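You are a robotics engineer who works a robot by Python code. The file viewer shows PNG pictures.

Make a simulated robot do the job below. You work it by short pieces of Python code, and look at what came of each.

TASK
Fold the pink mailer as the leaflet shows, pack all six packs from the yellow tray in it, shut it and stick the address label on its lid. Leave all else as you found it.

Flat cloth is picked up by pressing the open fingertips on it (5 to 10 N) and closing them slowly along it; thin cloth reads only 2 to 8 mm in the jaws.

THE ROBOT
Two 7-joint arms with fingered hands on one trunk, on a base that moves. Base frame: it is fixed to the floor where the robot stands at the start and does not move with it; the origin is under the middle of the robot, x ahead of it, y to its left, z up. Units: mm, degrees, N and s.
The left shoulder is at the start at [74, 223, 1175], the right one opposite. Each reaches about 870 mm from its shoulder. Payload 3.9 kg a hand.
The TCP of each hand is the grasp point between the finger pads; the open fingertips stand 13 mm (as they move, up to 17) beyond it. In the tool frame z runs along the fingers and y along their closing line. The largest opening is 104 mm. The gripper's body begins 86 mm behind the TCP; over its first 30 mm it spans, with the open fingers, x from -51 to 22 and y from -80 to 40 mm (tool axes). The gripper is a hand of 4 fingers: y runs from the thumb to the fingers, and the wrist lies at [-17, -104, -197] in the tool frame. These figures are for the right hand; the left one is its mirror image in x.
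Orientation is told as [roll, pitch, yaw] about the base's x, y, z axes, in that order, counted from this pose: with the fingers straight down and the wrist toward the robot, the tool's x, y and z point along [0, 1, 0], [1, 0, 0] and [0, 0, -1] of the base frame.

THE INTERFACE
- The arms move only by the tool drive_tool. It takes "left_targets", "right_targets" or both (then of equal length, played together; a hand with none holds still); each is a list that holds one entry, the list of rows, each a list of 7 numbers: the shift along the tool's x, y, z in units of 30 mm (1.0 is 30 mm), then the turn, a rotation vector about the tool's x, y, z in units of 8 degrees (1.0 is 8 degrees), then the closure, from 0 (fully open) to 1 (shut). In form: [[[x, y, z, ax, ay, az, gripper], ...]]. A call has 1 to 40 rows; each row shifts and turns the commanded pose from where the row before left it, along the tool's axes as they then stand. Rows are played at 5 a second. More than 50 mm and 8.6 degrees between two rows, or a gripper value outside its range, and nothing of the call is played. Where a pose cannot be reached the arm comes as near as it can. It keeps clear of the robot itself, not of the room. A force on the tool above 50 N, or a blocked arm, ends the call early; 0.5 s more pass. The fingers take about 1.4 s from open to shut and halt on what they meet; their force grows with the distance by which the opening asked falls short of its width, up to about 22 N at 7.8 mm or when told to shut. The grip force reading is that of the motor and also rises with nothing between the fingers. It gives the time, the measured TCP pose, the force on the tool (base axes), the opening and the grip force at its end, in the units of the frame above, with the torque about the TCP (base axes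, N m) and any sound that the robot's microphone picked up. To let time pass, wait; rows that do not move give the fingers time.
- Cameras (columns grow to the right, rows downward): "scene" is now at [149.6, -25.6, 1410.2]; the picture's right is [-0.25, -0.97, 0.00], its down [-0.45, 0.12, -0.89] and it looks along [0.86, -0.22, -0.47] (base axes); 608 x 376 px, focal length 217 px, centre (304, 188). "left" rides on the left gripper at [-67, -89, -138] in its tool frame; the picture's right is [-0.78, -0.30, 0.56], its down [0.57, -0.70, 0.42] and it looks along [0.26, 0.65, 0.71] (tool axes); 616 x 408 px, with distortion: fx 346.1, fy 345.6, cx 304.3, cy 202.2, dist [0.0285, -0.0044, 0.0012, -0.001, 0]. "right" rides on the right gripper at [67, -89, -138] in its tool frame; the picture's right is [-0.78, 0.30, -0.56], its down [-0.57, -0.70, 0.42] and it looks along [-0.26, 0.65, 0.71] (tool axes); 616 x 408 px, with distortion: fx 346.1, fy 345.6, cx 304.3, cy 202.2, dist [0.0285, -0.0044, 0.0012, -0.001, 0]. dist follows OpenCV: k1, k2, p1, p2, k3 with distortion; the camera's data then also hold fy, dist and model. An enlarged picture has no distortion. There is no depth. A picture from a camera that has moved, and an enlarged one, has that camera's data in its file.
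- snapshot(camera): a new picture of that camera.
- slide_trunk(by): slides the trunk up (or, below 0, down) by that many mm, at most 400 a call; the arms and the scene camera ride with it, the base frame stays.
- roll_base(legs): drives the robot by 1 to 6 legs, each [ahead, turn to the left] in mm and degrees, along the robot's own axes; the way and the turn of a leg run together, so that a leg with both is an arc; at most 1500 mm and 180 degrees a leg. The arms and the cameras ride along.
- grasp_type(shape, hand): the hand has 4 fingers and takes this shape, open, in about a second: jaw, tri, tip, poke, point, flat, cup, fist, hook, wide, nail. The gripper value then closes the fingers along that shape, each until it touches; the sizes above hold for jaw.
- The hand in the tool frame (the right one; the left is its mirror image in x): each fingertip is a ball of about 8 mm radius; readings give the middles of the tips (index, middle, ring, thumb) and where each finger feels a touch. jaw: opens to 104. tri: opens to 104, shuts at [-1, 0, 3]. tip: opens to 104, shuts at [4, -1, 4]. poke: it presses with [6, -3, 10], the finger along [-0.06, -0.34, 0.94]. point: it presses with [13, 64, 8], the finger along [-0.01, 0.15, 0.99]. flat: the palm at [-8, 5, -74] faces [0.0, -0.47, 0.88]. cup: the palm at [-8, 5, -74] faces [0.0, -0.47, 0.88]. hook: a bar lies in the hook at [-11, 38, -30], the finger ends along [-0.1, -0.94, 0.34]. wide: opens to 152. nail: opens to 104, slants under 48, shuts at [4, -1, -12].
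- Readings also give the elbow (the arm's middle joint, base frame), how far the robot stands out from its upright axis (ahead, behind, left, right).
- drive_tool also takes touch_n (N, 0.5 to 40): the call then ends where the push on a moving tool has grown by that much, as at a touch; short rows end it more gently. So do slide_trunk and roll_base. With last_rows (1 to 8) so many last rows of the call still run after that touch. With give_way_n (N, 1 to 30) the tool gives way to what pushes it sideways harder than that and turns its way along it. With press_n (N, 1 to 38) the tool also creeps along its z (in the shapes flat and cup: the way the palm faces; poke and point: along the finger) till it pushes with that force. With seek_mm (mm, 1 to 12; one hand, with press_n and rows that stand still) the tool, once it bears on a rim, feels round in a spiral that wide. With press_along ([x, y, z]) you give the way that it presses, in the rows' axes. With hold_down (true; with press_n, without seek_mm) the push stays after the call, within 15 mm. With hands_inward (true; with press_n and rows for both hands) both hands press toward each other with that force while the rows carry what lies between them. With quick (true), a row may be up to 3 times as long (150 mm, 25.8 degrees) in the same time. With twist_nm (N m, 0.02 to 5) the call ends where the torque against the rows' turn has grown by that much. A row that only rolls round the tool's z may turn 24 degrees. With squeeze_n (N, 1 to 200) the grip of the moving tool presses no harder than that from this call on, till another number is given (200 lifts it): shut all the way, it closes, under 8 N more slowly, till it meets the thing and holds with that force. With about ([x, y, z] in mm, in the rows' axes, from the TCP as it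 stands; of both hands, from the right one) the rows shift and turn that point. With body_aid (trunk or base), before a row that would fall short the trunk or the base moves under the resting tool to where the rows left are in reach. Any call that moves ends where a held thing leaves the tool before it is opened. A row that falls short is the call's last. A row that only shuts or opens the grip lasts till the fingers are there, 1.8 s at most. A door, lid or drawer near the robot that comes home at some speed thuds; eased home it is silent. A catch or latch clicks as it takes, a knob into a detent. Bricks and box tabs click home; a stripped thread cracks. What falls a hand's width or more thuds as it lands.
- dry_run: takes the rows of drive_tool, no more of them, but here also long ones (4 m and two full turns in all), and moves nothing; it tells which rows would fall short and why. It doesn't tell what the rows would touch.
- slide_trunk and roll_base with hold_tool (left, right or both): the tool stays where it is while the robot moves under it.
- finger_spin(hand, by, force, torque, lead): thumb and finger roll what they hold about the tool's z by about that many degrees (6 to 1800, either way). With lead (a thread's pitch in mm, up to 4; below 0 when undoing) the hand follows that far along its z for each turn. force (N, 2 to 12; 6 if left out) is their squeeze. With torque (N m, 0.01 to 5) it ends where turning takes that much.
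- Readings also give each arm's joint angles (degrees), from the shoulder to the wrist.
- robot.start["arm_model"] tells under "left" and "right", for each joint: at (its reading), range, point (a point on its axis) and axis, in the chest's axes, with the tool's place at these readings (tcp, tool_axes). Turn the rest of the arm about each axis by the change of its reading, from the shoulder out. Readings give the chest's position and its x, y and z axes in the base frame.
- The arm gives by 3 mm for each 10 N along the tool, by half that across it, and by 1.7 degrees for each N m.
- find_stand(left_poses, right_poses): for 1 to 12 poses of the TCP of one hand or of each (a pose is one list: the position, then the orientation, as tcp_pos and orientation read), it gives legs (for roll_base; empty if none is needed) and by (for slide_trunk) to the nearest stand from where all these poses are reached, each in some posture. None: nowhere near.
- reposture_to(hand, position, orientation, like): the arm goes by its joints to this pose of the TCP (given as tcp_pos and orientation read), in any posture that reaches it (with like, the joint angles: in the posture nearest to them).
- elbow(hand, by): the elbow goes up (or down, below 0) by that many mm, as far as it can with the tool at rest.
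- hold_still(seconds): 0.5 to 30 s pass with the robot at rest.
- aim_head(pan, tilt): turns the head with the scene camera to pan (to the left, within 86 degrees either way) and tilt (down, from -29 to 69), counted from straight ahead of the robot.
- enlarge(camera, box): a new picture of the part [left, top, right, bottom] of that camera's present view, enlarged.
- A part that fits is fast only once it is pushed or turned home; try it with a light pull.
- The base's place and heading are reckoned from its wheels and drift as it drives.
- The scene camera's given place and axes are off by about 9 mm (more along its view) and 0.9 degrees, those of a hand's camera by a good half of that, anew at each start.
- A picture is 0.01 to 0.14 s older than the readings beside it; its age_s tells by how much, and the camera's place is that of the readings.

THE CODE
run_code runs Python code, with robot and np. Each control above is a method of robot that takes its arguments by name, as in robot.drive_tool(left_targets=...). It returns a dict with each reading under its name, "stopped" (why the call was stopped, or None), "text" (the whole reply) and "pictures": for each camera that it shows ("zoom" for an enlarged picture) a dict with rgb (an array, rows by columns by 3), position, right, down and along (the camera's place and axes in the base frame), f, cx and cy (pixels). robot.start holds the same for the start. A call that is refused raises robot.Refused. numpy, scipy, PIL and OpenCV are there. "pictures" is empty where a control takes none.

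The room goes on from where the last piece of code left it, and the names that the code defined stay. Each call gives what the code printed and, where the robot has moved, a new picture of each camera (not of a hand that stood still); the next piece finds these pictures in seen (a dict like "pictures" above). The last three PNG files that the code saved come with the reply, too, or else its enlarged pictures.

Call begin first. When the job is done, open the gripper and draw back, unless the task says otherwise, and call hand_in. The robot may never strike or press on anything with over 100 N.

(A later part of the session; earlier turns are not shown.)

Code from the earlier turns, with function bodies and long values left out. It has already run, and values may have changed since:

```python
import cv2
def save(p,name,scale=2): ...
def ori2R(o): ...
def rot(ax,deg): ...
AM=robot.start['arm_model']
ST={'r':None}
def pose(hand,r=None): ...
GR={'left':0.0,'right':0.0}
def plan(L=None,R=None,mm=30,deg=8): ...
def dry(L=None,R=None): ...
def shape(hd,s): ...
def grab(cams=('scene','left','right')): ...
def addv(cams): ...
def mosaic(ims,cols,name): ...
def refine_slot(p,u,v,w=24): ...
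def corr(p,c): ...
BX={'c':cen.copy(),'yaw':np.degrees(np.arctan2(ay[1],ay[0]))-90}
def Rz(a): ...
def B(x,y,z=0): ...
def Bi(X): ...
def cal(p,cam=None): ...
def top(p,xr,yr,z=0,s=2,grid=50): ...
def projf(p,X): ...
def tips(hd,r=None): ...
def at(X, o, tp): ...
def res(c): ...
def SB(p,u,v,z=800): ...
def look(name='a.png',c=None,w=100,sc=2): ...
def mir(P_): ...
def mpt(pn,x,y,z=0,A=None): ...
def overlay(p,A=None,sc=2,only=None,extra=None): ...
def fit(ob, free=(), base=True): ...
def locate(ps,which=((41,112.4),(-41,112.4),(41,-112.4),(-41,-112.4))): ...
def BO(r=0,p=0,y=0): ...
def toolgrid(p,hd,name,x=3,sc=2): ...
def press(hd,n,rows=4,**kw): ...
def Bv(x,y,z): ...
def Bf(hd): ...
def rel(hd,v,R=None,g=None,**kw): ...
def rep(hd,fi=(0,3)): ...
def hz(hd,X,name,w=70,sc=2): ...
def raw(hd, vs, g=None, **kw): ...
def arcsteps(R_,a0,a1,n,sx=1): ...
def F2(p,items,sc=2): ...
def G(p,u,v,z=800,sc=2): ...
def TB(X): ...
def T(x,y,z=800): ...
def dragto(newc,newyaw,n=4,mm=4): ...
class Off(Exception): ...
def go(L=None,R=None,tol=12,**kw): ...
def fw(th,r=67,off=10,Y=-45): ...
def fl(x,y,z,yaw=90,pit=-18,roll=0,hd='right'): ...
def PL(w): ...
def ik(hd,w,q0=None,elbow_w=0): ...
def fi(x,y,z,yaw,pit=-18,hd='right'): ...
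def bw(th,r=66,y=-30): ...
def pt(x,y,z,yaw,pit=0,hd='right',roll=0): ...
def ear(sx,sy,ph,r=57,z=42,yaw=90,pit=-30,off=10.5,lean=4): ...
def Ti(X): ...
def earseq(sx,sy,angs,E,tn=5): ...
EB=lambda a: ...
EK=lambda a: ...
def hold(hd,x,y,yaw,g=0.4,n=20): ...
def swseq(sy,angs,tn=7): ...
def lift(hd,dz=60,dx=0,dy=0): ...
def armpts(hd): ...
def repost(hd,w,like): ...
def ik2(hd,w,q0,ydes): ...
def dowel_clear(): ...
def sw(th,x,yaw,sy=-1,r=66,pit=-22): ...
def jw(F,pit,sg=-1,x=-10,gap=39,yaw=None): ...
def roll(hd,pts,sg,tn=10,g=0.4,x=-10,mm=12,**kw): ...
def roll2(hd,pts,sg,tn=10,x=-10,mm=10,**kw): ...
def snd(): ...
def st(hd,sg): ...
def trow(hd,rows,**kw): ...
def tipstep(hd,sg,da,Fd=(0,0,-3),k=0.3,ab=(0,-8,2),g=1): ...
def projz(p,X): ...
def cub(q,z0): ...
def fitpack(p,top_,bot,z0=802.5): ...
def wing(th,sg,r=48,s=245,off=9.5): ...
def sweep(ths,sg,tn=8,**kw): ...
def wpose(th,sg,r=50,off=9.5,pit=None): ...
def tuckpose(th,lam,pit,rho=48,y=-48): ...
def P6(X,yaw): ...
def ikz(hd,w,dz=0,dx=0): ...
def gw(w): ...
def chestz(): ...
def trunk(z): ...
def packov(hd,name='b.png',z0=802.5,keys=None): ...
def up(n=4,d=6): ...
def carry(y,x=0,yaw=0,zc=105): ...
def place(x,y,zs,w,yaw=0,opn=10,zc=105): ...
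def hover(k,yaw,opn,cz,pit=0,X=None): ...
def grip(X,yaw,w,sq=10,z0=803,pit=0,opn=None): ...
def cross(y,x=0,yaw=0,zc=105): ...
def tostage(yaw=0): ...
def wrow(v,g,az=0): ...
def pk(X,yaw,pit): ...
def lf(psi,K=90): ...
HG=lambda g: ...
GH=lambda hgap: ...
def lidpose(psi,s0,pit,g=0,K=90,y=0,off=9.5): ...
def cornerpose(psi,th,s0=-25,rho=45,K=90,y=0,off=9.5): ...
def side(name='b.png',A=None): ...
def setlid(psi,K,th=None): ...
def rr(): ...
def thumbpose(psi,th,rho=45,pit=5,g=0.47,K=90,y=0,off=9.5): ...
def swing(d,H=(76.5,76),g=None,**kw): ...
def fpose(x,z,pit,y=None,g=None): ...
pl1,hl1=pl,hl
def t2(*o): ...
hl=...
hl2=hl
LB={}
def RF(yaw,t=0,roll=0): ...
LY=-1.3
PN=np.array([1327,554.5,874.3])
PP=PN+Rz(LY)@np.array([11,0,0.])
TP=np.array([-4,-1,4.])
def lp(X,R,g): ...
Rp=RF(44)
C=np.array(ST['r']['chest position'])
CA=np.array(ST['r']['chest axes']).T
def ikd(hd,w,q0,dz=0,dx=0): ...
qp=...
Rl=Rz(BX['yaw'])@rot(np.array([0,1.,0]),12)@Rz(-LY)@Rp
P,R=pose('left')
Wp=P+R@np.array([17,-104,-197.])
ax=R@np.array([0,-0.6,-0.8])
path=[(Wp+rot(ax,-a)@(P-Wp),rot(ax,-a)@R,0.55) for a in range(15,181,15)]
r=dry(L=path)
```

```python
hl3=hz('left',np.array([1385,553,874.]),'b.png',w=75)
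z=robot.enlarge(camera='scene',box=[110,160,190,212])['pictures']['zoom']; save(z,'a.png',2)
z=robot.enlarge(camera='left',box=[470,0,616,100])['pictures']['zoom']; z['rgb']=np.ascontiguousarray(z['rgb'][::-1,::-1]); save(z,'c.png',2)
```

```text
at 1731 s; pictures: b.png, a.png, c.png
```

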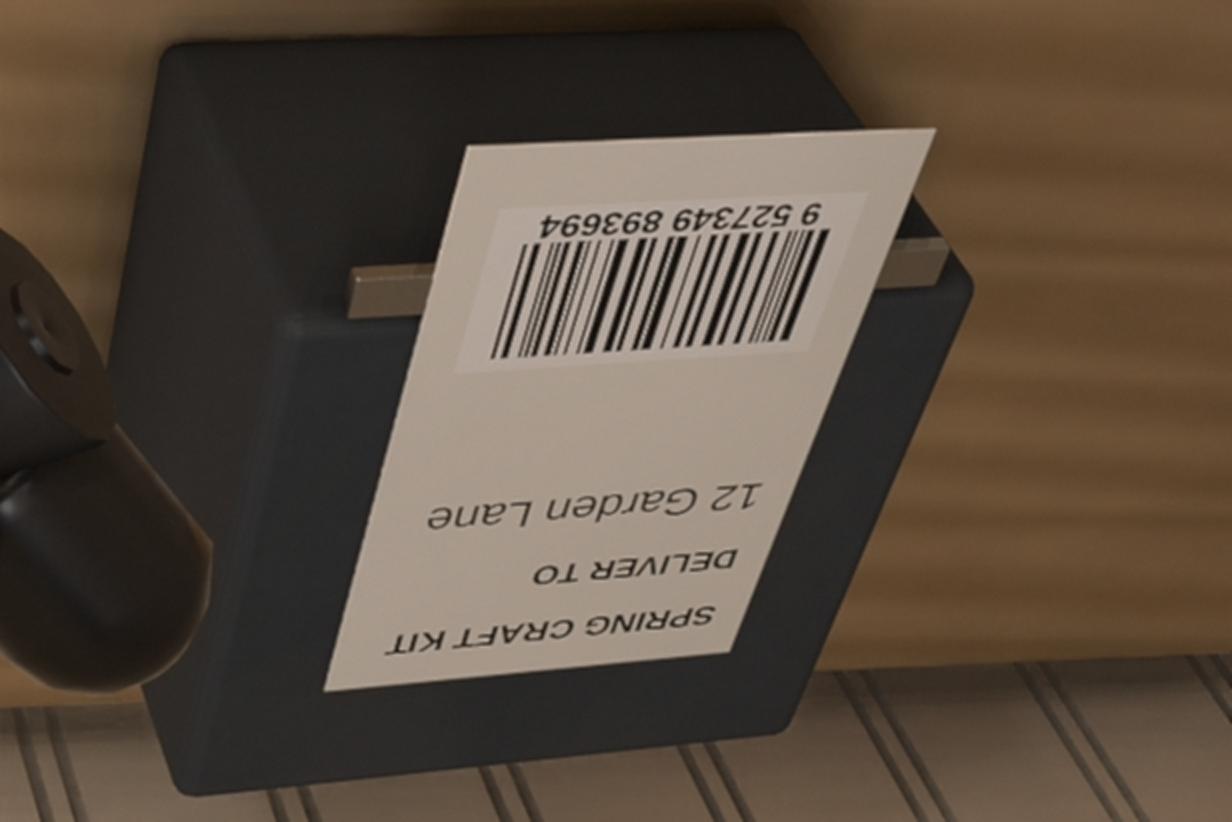

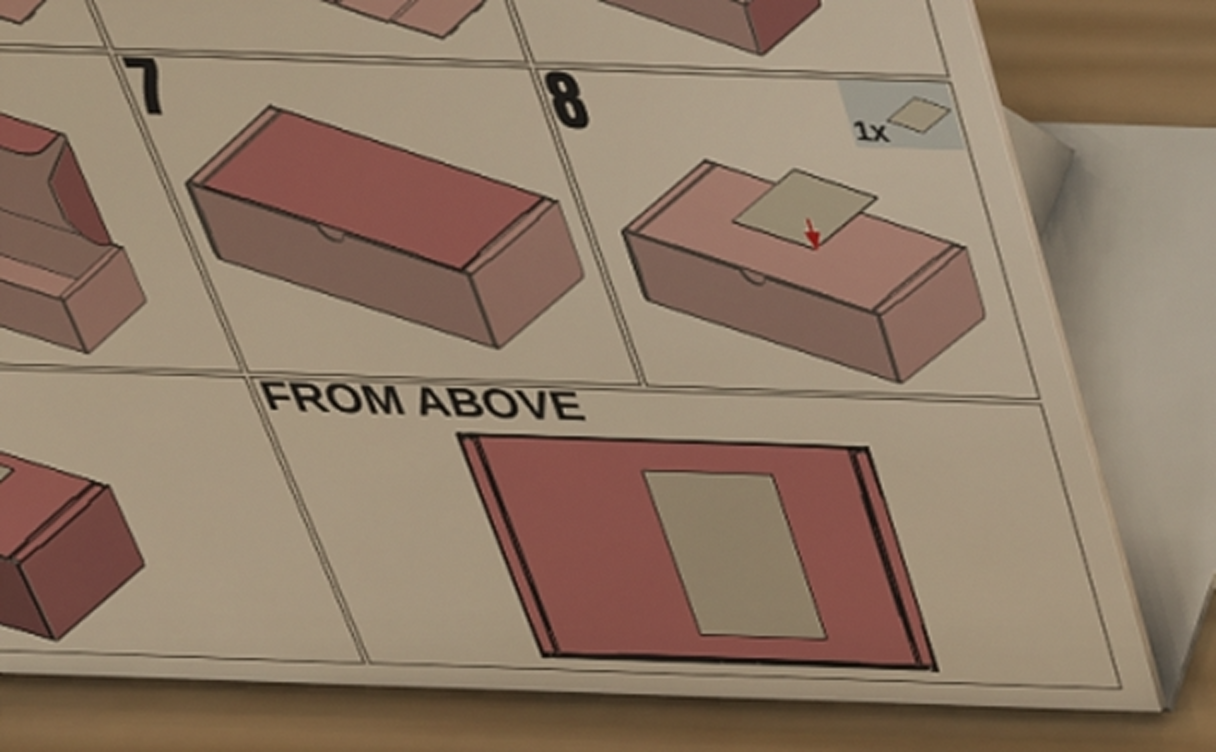

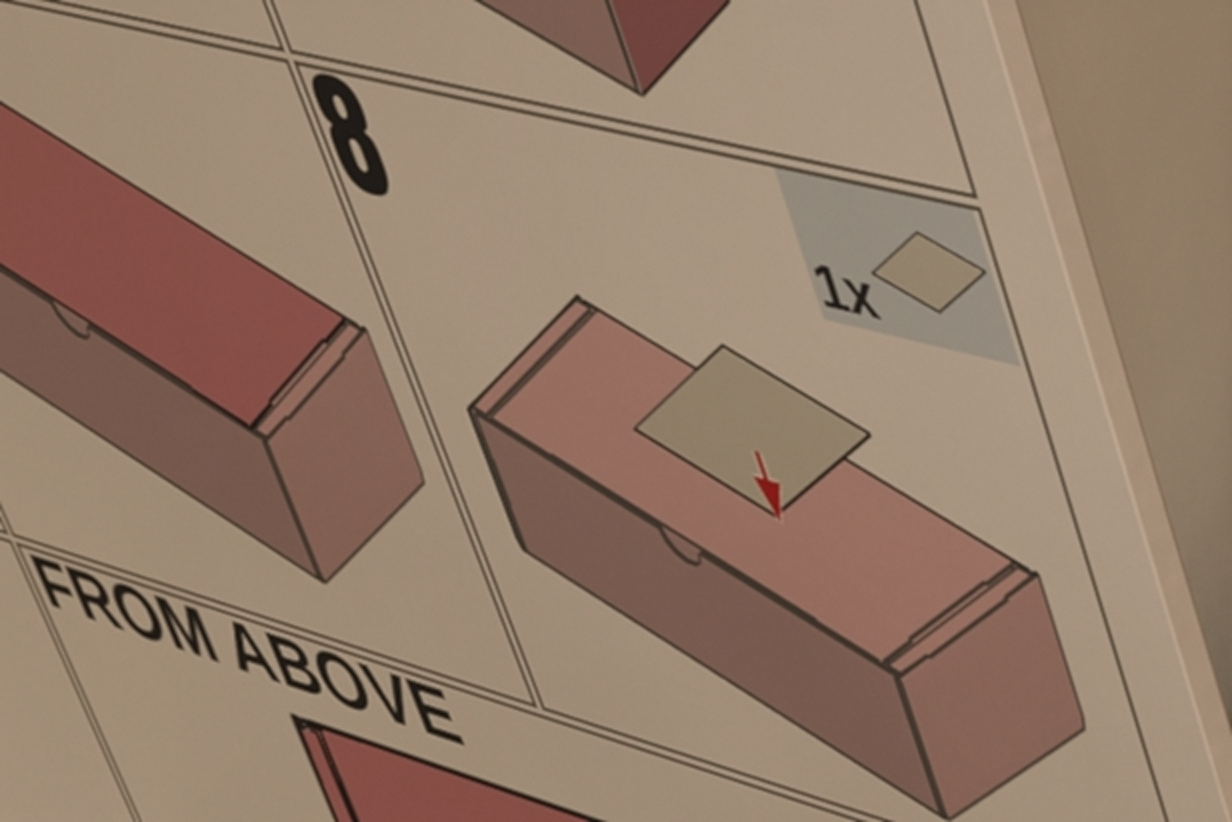

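```python
Hm=cv2.getPerspectiveTransform(np.float32([(459,434),(868,448),(937,670),(544,656)]),np.float32([(78,120.5),(78,-120.5),(-78,-120.5),(-78,120.5)]))
Lq=cv2.perspectiveTransform(np.float32([[(643,471),(773,475),(827,639),(701,634)]]),Hm)[0]; print(Lq,Lq.mean(0))
for nm,o in (('farL',[(pl1,583,268),(hl2,722,132),(hl3,731,652)]),('farR',[(pl1,938,251),(hl2,991,114),(hl3,324,691)]),('nearR',[(pl1,866,646),(hl2,500,663),(hl3,468,146)]),('nearL',[(hl2,307,595),(hl3,936,128)]),('barR',[(pl1,944,559),(hl2,655,563),(hl3,353,280)])):
    X,e=t2(*o); LB[nm]=X; print(nm,np.round(X,1),e)
```

```text
[[ 56.9  18.4]
 [ 57.2 -58.7]
 [-58.1 -58.7]
 [-57.7  18. ]] [ -0.4 -20.2]
farL [1443.2  588.   876.1] [0.6, 0.5, 0.7]
farR [1441.1  511.5  875.9] [0.7, 0.6, 0.8]
nearR [1326.6  514.6  875.6] [0.6, 0.7, 0.8]
nearL [1328.   589.6  876.3] [0.7, 0.7]
barR [1351.2  501.9  873.9] [0.7, 1.0, 1.1]
at 1731 s; pictures: none, as the robot has not moved
```

```python
go(R=[(B(90,-250,250),BO(0,0,0),0.5)],mm=25,quiet=True,pad=1)
trunk(1262)
PP=np.array([1338,538.5,875.5]); Rp=RF(44); zt=Rp[:,2]
path=[lp(PP-110*zt+[0,0,50],Rp,0.68),lp(PP-45*zt,Rp,0.68)]
r=dry(L=path+[lp(PP,Rp,0.68)])
if 'short' not in r['text']:
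    go(L=path[:1],mm=20,deg=5,pad=1,quiet=True)
    go(L=path[1:],mm=6,touch_n=3,pad=3); print(ST['r']['left_joint angles'],ST['r']['left_fingertips'],dowel_clear())
    print([np.round(t,1) for t in tips('left')])
    hl4=hz('left',PP,'b.png',w=130)
    pl=look('a.png',np.array([1330,530,880.]),45)
```

```text
off right [2.1 1.1 2.4] 0.4
chest 1262.2 R [1023.4, -92.6, 927.1] L [1224.3, 396.6, 955.3] [392, 356, 433, 404]
every row is in reach
left fingertips at the last pose, as now bent (base frame): [[1335.0, 543.0, 844.0], [1314.0, 493.0, 878.0], [1321.0, 474.0, 881.0], [1341.0, 535.0, 906.0]]
L [1306.6  498.6  872.5] [ -11.7   89.8 -147.7] F [ 0.2 -1.3  0. ] w 32.5 ff 0.1 elb [ 954.3  493.1 1212.2]
  off left [ 1.1 -3.  -2. ] 0.2
[74.8, 36.1, -124.2, 65.9, 42.8, -59.8, -43.6] [[-9.5, 23.2, 4.1], [10.7, -3.6, -45.8], [30.8, -7.1, -54.0], [-0.2, -25.3, 3.1]] [385, 345, 426, 386]
[array([1302.9,  508.2,  849.3]), array([1281.1,  459.1,  876.2]), array([1289.2,  438.9,  879.8]), array([1308.8,  500.9,  897.8])]
at 1741 s; pictures: scene, right, left, b.png, a.png
```

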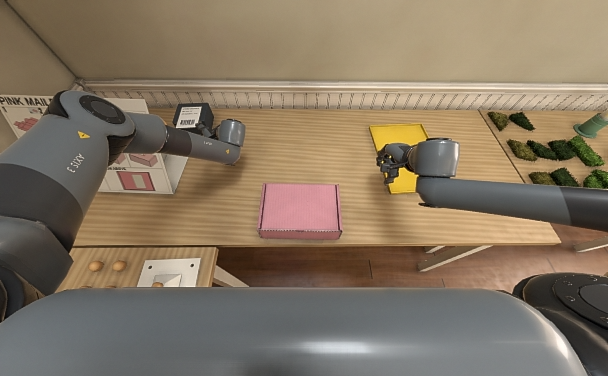

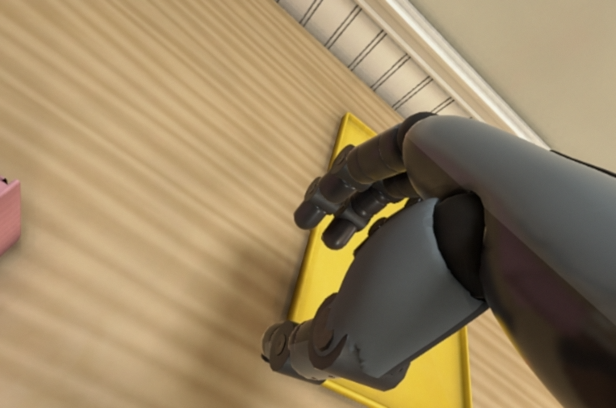

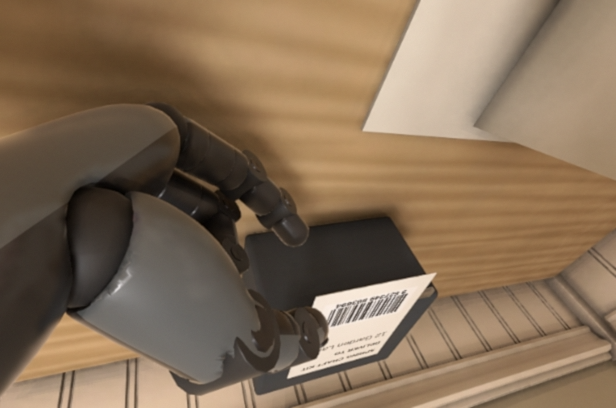

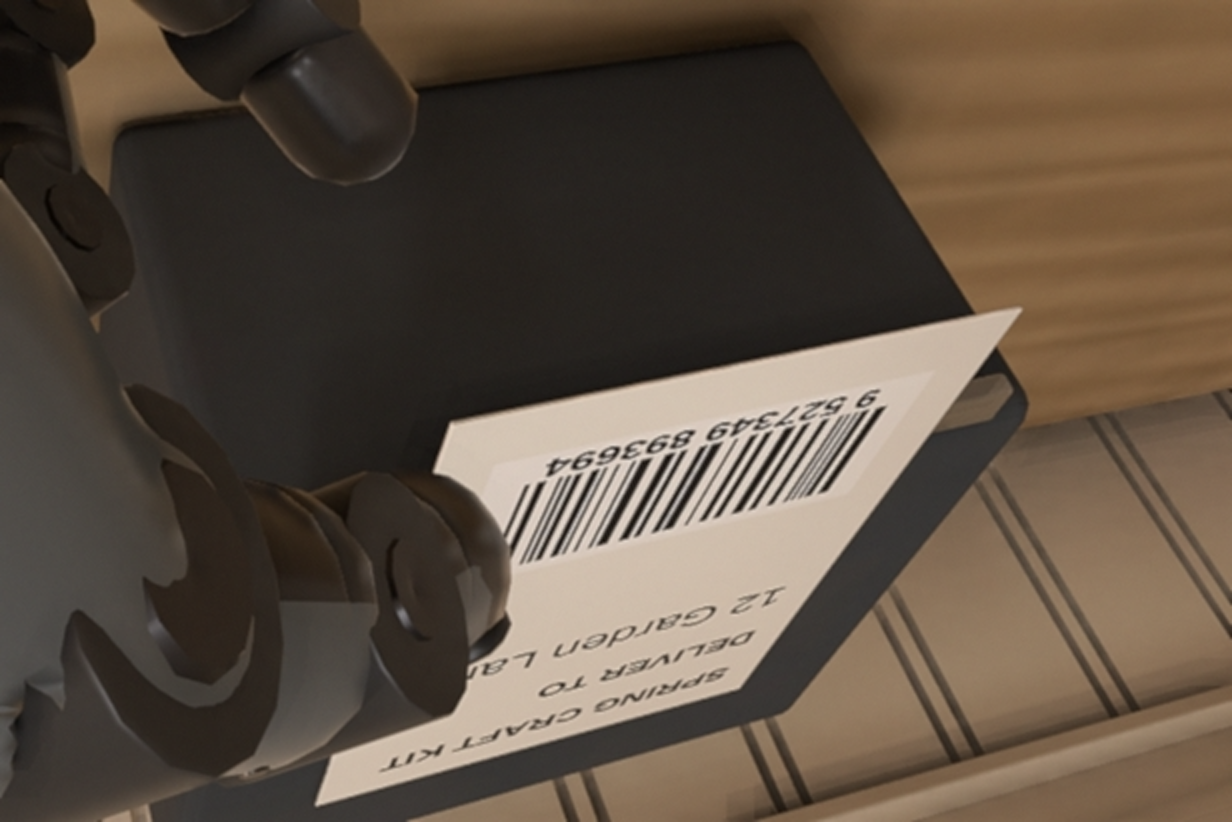

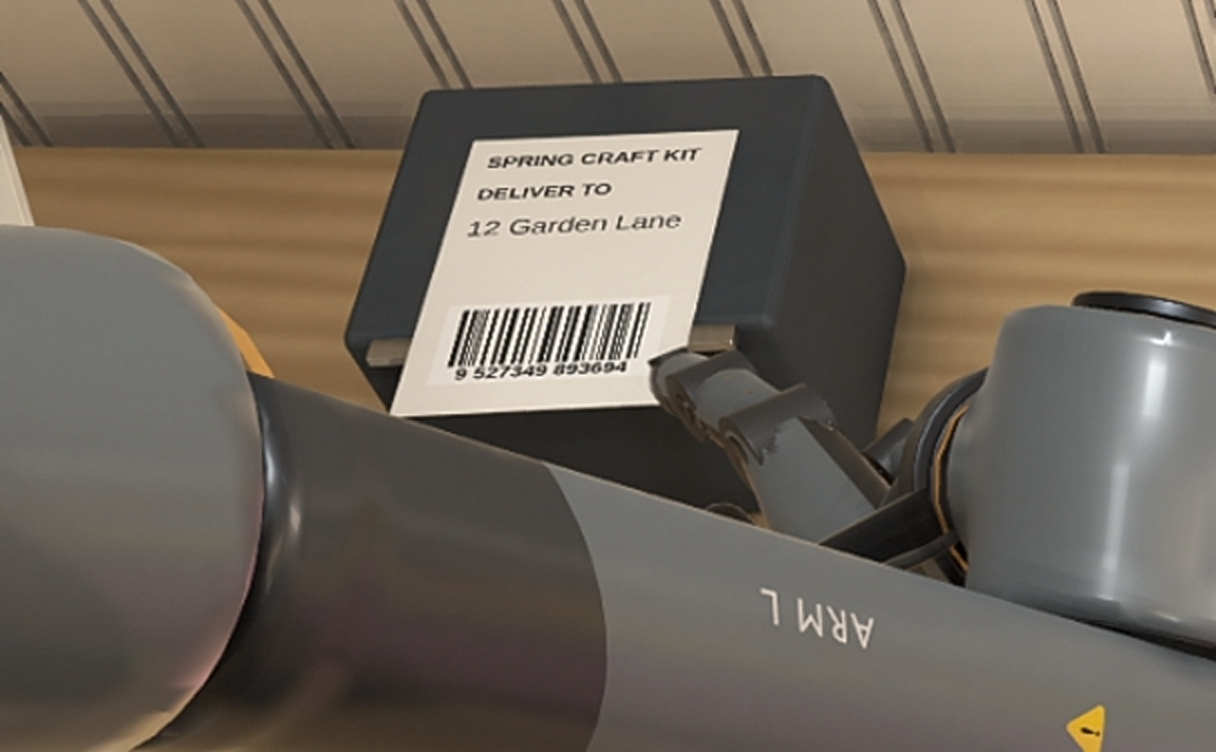

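```python
for nm,o in (('farL',[(hl3,731,652),(hl4,740,688)]),('farR',[(hl3,324,691),(hl4,316,805)]),('nearR',[(hl3,468,146),(hl4,451,421)]),('nearL',[(hl3,936,128),(hl4,1021,308)])):
    X,e=t2(*o); print(nm,np.round(X,1),e)
go(L=[lp(PP-10*zt,Rp,0.68)],mm=3,touch_n=2,pad=3,quiet=True)
go(L=[lp(PP,Rp,0.68)],mm=2,touch_n=2,pad=3)
print([np.round(t,1) for t in tips('left')],ST['r'].get('left_touch'))
hl5=hz('left',PP,'b.png',w=130)
pl=look('a.png',np.array([1330,530,880.]),45)
```

```text
farL [1440.9  586.2  878.4] [0.5, 0.5]
farR [1439.4  510.6  878. ] [0.7, 0.7]
nearR [1325.6  513.5  877.9] [0.4, 0.4]
nearL [1326.7  588.3  878.9] [0.3, 0.3]
L [1338.7  534.4  873.6] [-50.6  90.  173.5] F [ 0.  -0.2 -0.3] w 32.5 ff 0.2 elb [ 950.4  489.3 1197.4]
[array([1335. ,  544.1,  850.4]), array([1313.3,  494.8,  877.2]), array([1321.4,  474.7,  880.7]), array([1340.8,  536.7,  898.9])] None
at 1746 s; pictures: scene, left, b.png, a.png
```

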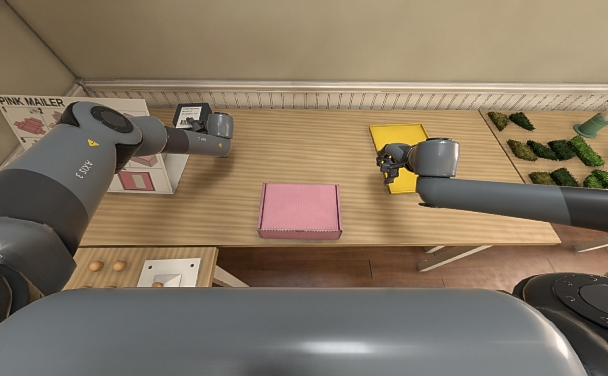

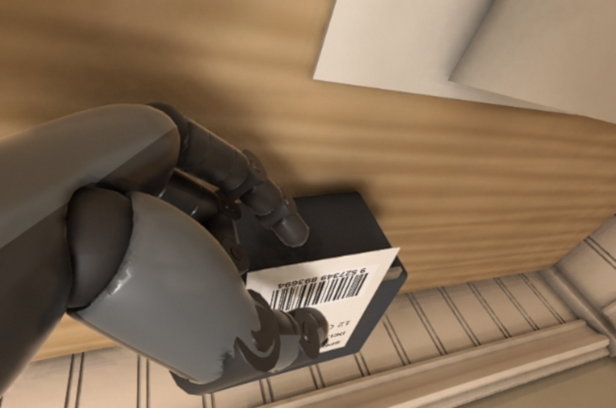

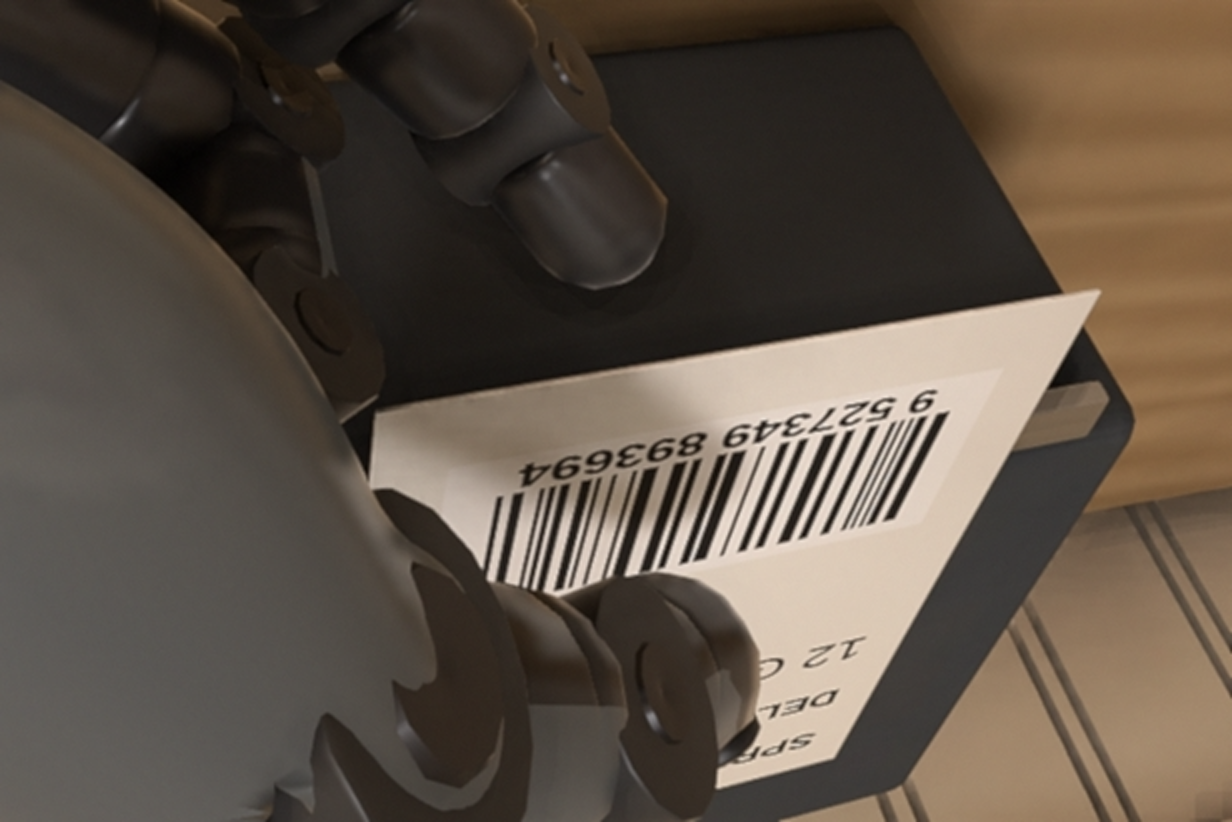

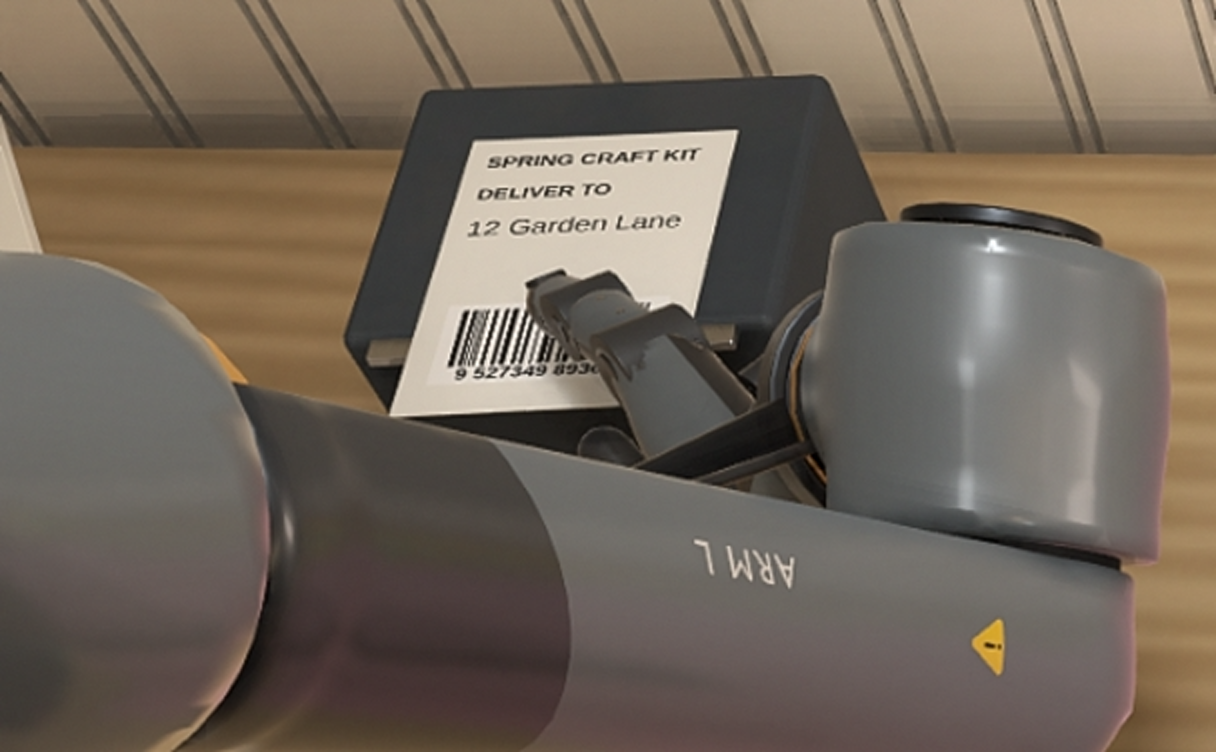

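```python
for z in (874,876,878,880):
    a,b,c=G(hl5,377,411,z),G(hl5,1100,290,z),G(hl5,838,757,z); print(z,a,b,c,np.linalg.norm(a-b),np.linalg.norm(b-c))
for nm,o in (('farL',[(hl5,838,757),(hl4,740,688)]),('nearR',[(hl5,377,411),(hl4,451,421)]),('nearL',[(hl5,1100,290),(hl4,1021,308)])):
    X,e=t2(*o); print(nm,np.round(X,1),e)
go(L=[(pose('left')[0]+[0,0,2.5],pose('left')[1],0.68)],mm=1.5,pad=2,quiet=True)
trow('left',[[0,0,0,0,0,0,g] for g in (0.74,0.8,0.86,0.86,0.86)],squeeze_n=8); GR['left']=0.86
print([np.round(t,1) for t in tips('left')],ST['r']['left_fingertips'],ST['r'].get('left_touch'),ST['r']['left_width'])
hl6=hz('left',PP,'b.png',w=100)
```

```text
874 [1332.   514.7  874. ] [1334.2  593.8  874. ] [1453.4  591.3  874. ] 79.21950712739509 119.22073051285713
876 [1328.9  514.2  876. ] [1331.1  591.5  876. ] [1447.5  589.   876. ] 77.36466921255726 116.42930780387312
878 [1325.8  513.7  878. ] [1328.   589.2  878. ] [1441.6  586.8  878. ] 75.5098312977192 113.63788509488911
880 [1322.8  513.2  880. ] [1324.8  586.9  880. ] [1435.6  584.5  880. ] 73.65499338288126 110.84646238590534
farL [1438.1  585.4  879.2] [0.1, 0.1]
nearR [1324.9  513.6  878.5] [0.1, 0.1]
nearL [1325.4  587.4  879.6] [0.1, 0.1]
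[array([1334.4,  542.9,  862.1]), array([1311.8,  495.1,  880. ]), array([1319.8,  475. ,  883.5]), array([1340. ,  536.2,  891.5])] [[-8.1, 14.3, 3.6], [10.7, -3.6, -45.8], [30.8, -7.1, -54.0], [0.7, -15.1, 3.0]] None 15.8
at 1749 s; pictures: scene, left, b.png
```

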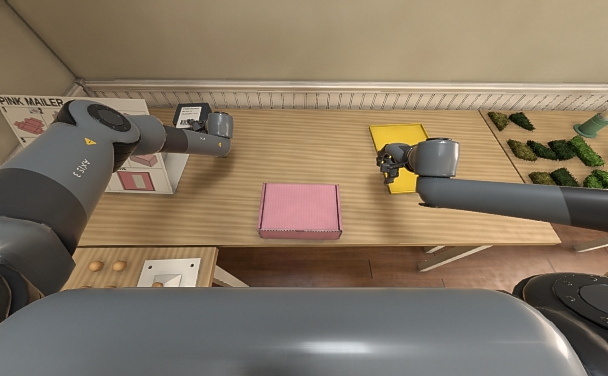

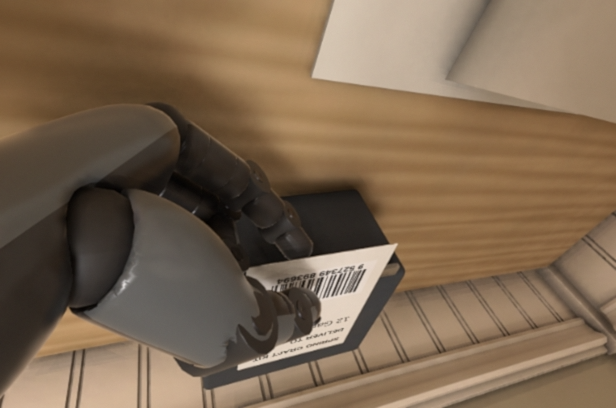

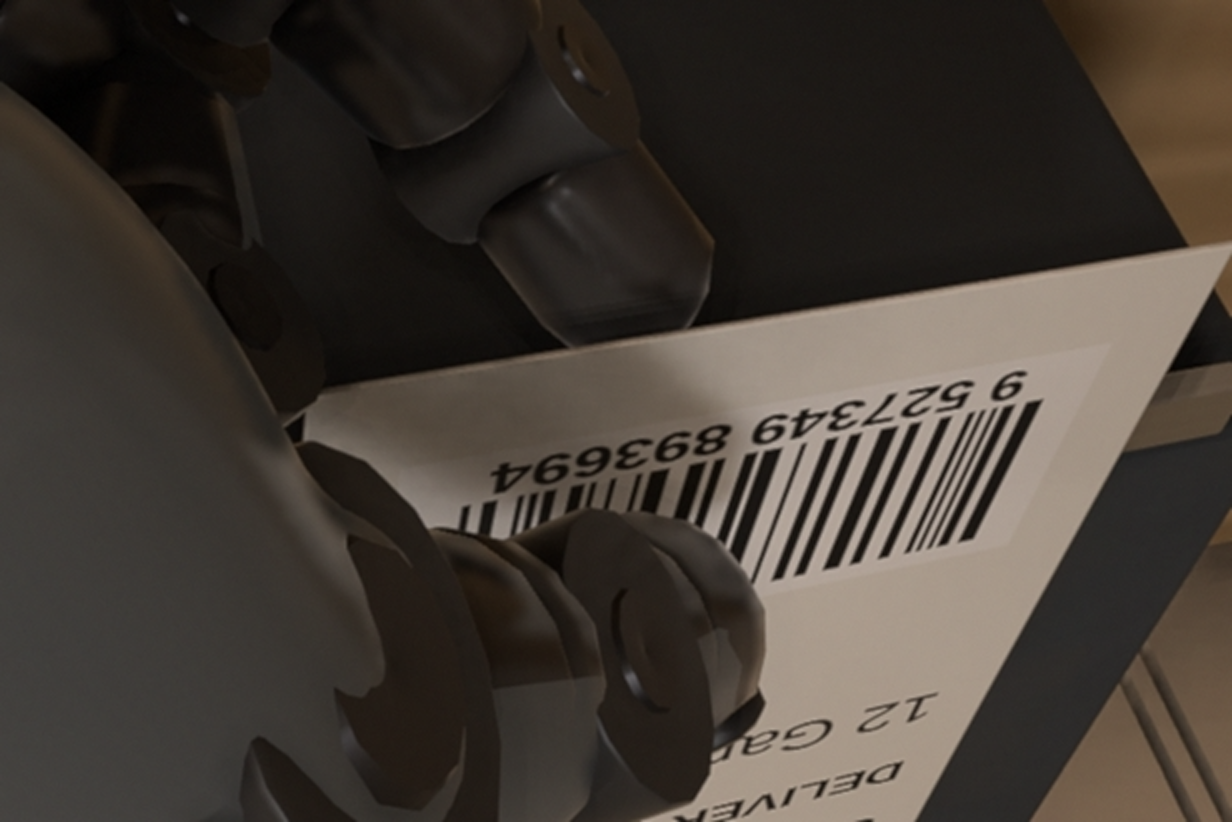

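```python
trow('left',[[0,0,0,0,0,0,g] for g in (0.78,0.68,0.68)]); GR['left']=0.68
go(L=[(pose('left')[0]-75*zt,pose('left')[1],0.68)],mm=8,pad=1,quiet=True)
trow('left',[[0,0,0,0,0,0,g] for g in (0.85,1,1,1,1)],squeeze_n=12); GR['left']=1
print('tip',ST['r']['left_fingertips'],ST['r']['left_width'],ST['r']['left_finger_force'],ST['r'].get('left_touch'))
h1=hz('left',pose('left')[0],'a.png',w=100)
go(L=[(pose('left')[0]+[0,0,45],pose('left')[1],0.8)],mm=12,pad=1,quiet=True)
shape('left','tri')
trow('left',[[0,0,0,0,0,0,g] for g in (0.3,0.6,0.85,1,1,1,1)],squeeze_n=12); GR['left']=1
print('tri',ST['r']['left_fingertips'],ST['r']['left_width'],ST['r']['left_finger_force'],ST['r'].get('left_touch'))
h1=hz('left',pose('left')[0],'b.png',w=100)
```

```text
tip [[-7.0, 0.3, 4.1], [11.1, -2.9, -52.5], [30.0, -6.9, -61.0], [1.8, -5.7, 1.9]] 0.2 11.9 None
tri [[-7.1, 3.3, 4.3], [10.2, 2.3, 1.9], [29.3, -7.2, -60.8], [1.3, -4.4, 2.2]] 0.2 11.8 None
at 1762 s; pictures: scene, left, a.png, b.png
```

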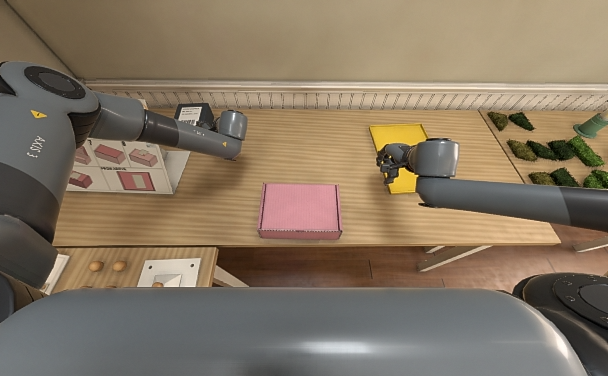

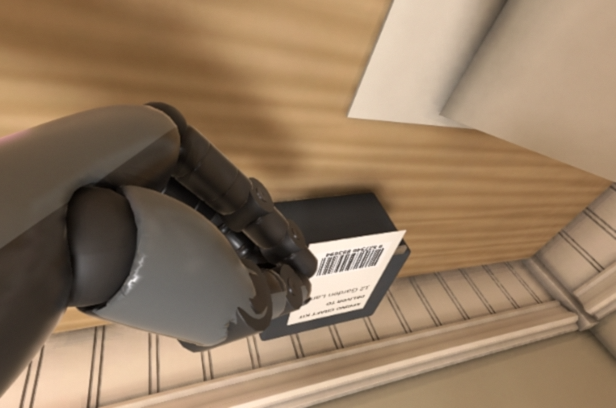

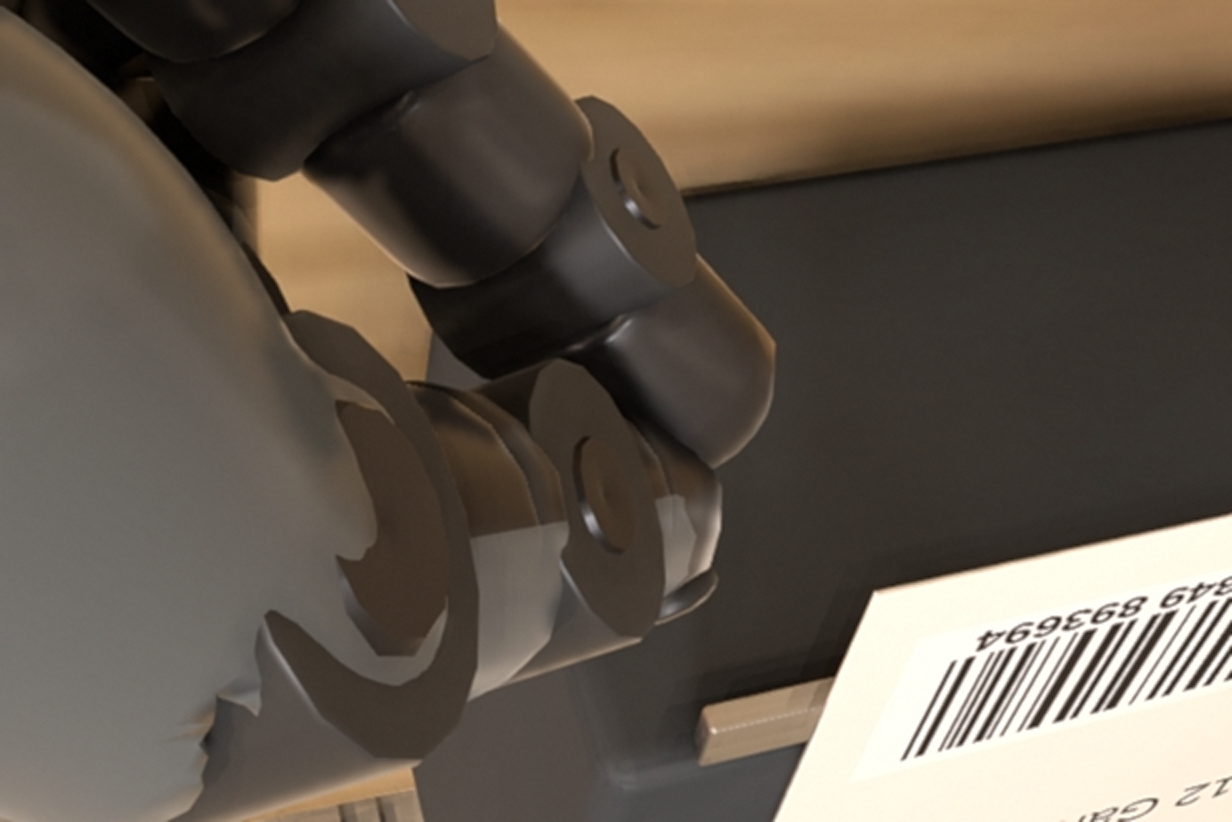

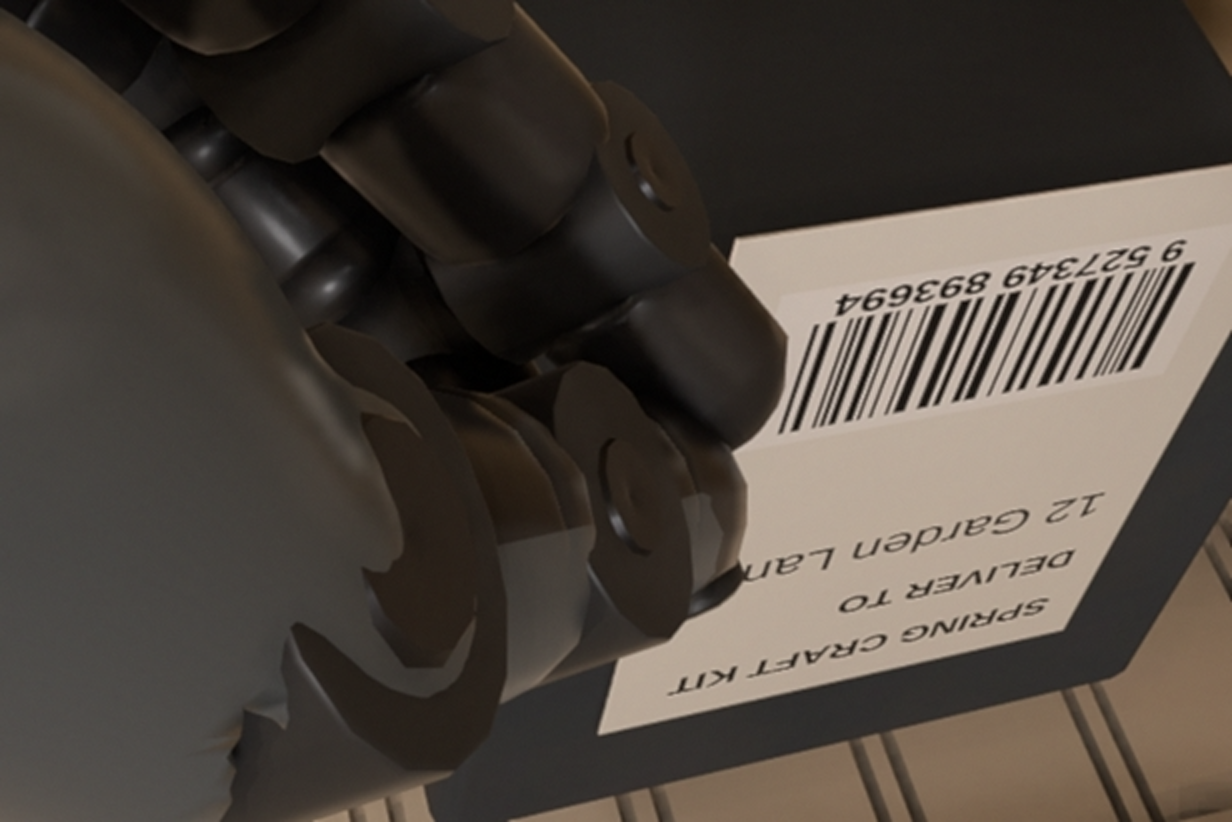

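```python
trow('left',[[0,0,0,0,0,0,g] for g in (0.85,0.7,0.7,0.7)]); GR['left']=0.7
TP=np.array([0.8,-0.5,2.5]); Rp=RF(36); zt=Rp[:,2]; PP=np.array([1336.3,539.5,878.])
go(L=[lp(PP-75*zt+[0,0,20],Rp,0.7),lp(PP-50*zt,Rp,0.7)],mm=8,deg=4,pad=2,quiet=True)
go(L=[lp(PP-12*zt,Rp,0.7)],mm=4,touch_n=2,pad=3,quiet=True)
go(L=[lp(PP,Rp,0.7)],mm=2,touch_n=2,pad=3)
if not ST['r']['stopped']:
    trow('left',[[0,0,0,0,0,0,g] for g in (0.76,0.82,0.88,0.88,0.88)]); GR['left']=0.88
print([np.round(t,1) for t in tips('left')],ST['r']['left_fingertips'],ST['r'].get('left_touch'),ST['r']['left_width'])
hl6=hz('left',PP,'b.png',w=130)
pl=look('a.png',np.array([1330,530,880.]),45)
```

```text
L [1332.8  541.3  877.3] [-171.6   89.8   44.4] F [-0.5 -0.2  0.8] w 30.6 ff 0.0 elb [ 943.1  523.8 1212.4]
[array([1330.3,  549.8,  863.5]), array([1342. ,  534.7,  862.7]), array([1307.2,  485.8,  884.7]), array([1334.2,  542.5,  891.8])] [[-8.4, 13.8, 3.0], [10.7, 14.6, 3.6], [29.8, -7.5, -53.3], [-0.2, -14.5, 1.9]] None 13.0
at 1775 s; pictures: scene, left, b.png, a.png
```

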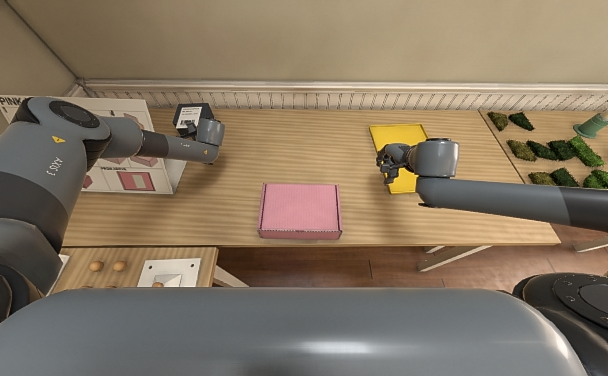

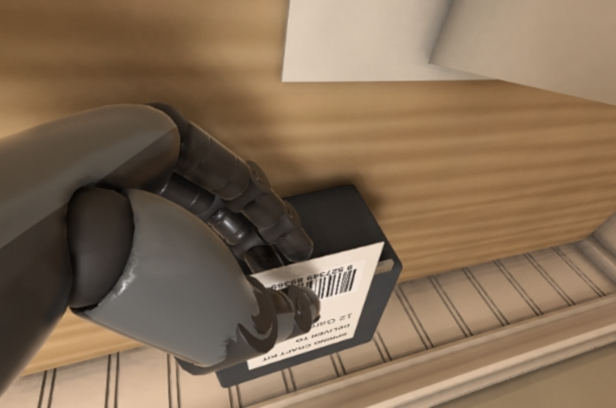

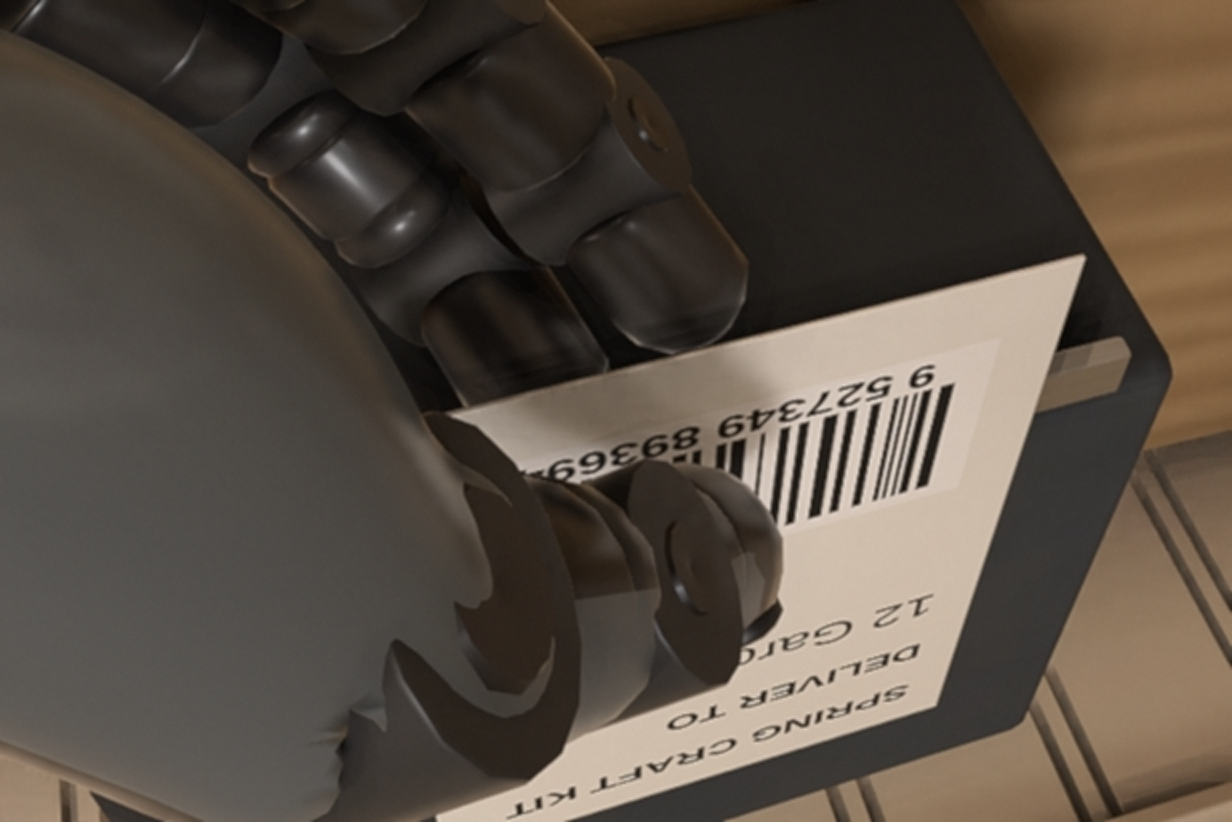

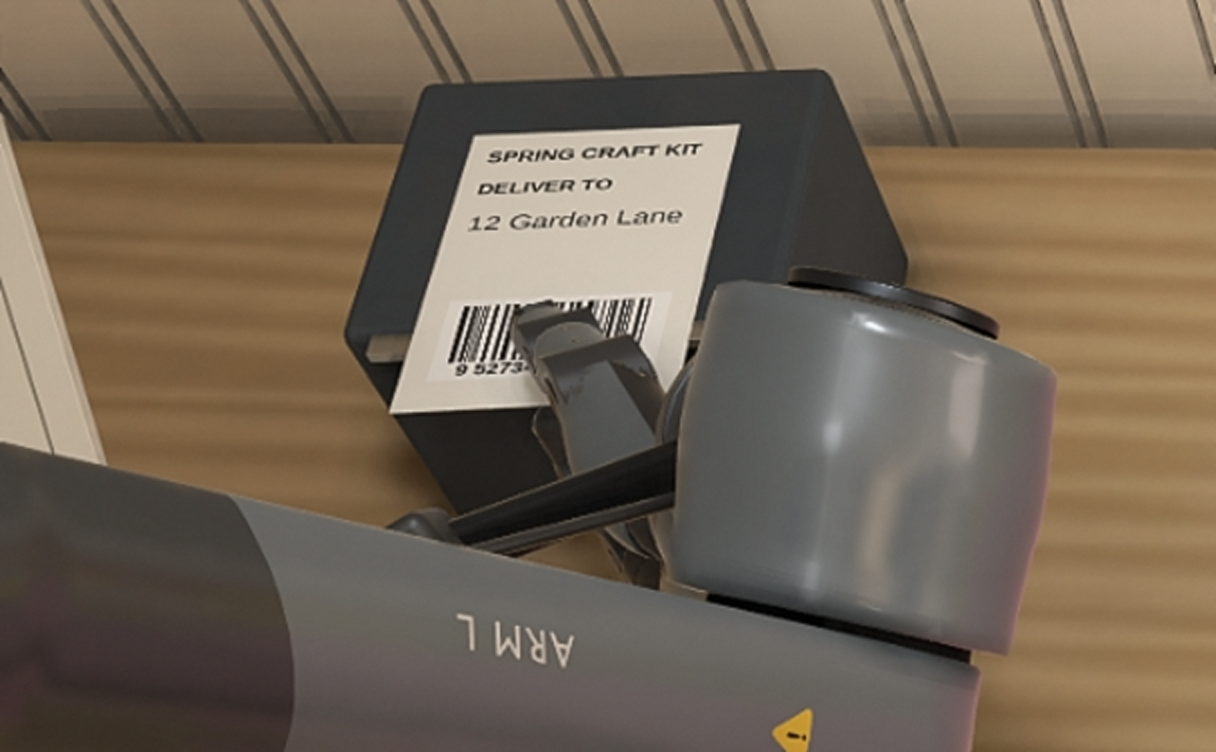

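```python
go(L=[(pose('left')[0]+[1.5,0,0.3],pose('left')[1],0.88)],mm=1,pad=2,quiet=True,touch_n=2)
trow('left',[[0,0,0,0,0,0,g] for g in (0.92,0.96,1,1,1,1,1)],squeeze_n=10); GR['left']=1
def rl():
    r=ST['r']; print('tcp',np.round(pose('left')[0],1),'F',r.get('left_mean force') or r['left_ft_force'],'w',r['left_width'],'ff',r['left_finger_force'],r.get('left_touch'),(r['stopped'] or '')[:70],snd())
rl(); print([np.round(t,1) for t in tips('left')],ST['r']['left_fingertips'])
hl6=hz('left',PP,'b.png',w=130)
pl=look('a.png',np.array([1330,530,880.]),45)
```

```text
tcp [1333.7  540.8  876.8] F [-0.5, -0.22, -0.05] w 2.1 ff 10.2 [[-7.3, 0.7, 3.3], [14.2, 4.8, 11.3], None, [-0.9, 1.1, 2.5]]  []
[array([1331.9,  548.3,  869.3]), array([1343.3,  533.5,  869.2]), array([1299.8,  478.7,  881.5]), array([1335.6,  541.4,  882.6])] [[-7.1, 7.5, 3.0], [11.6, 7.6, 3.5], [30.2, -4.7, -64.0], [0.6, -5.8, 1.9]]
at 1778 s; pictures: scene, left, b.png, a.png
```

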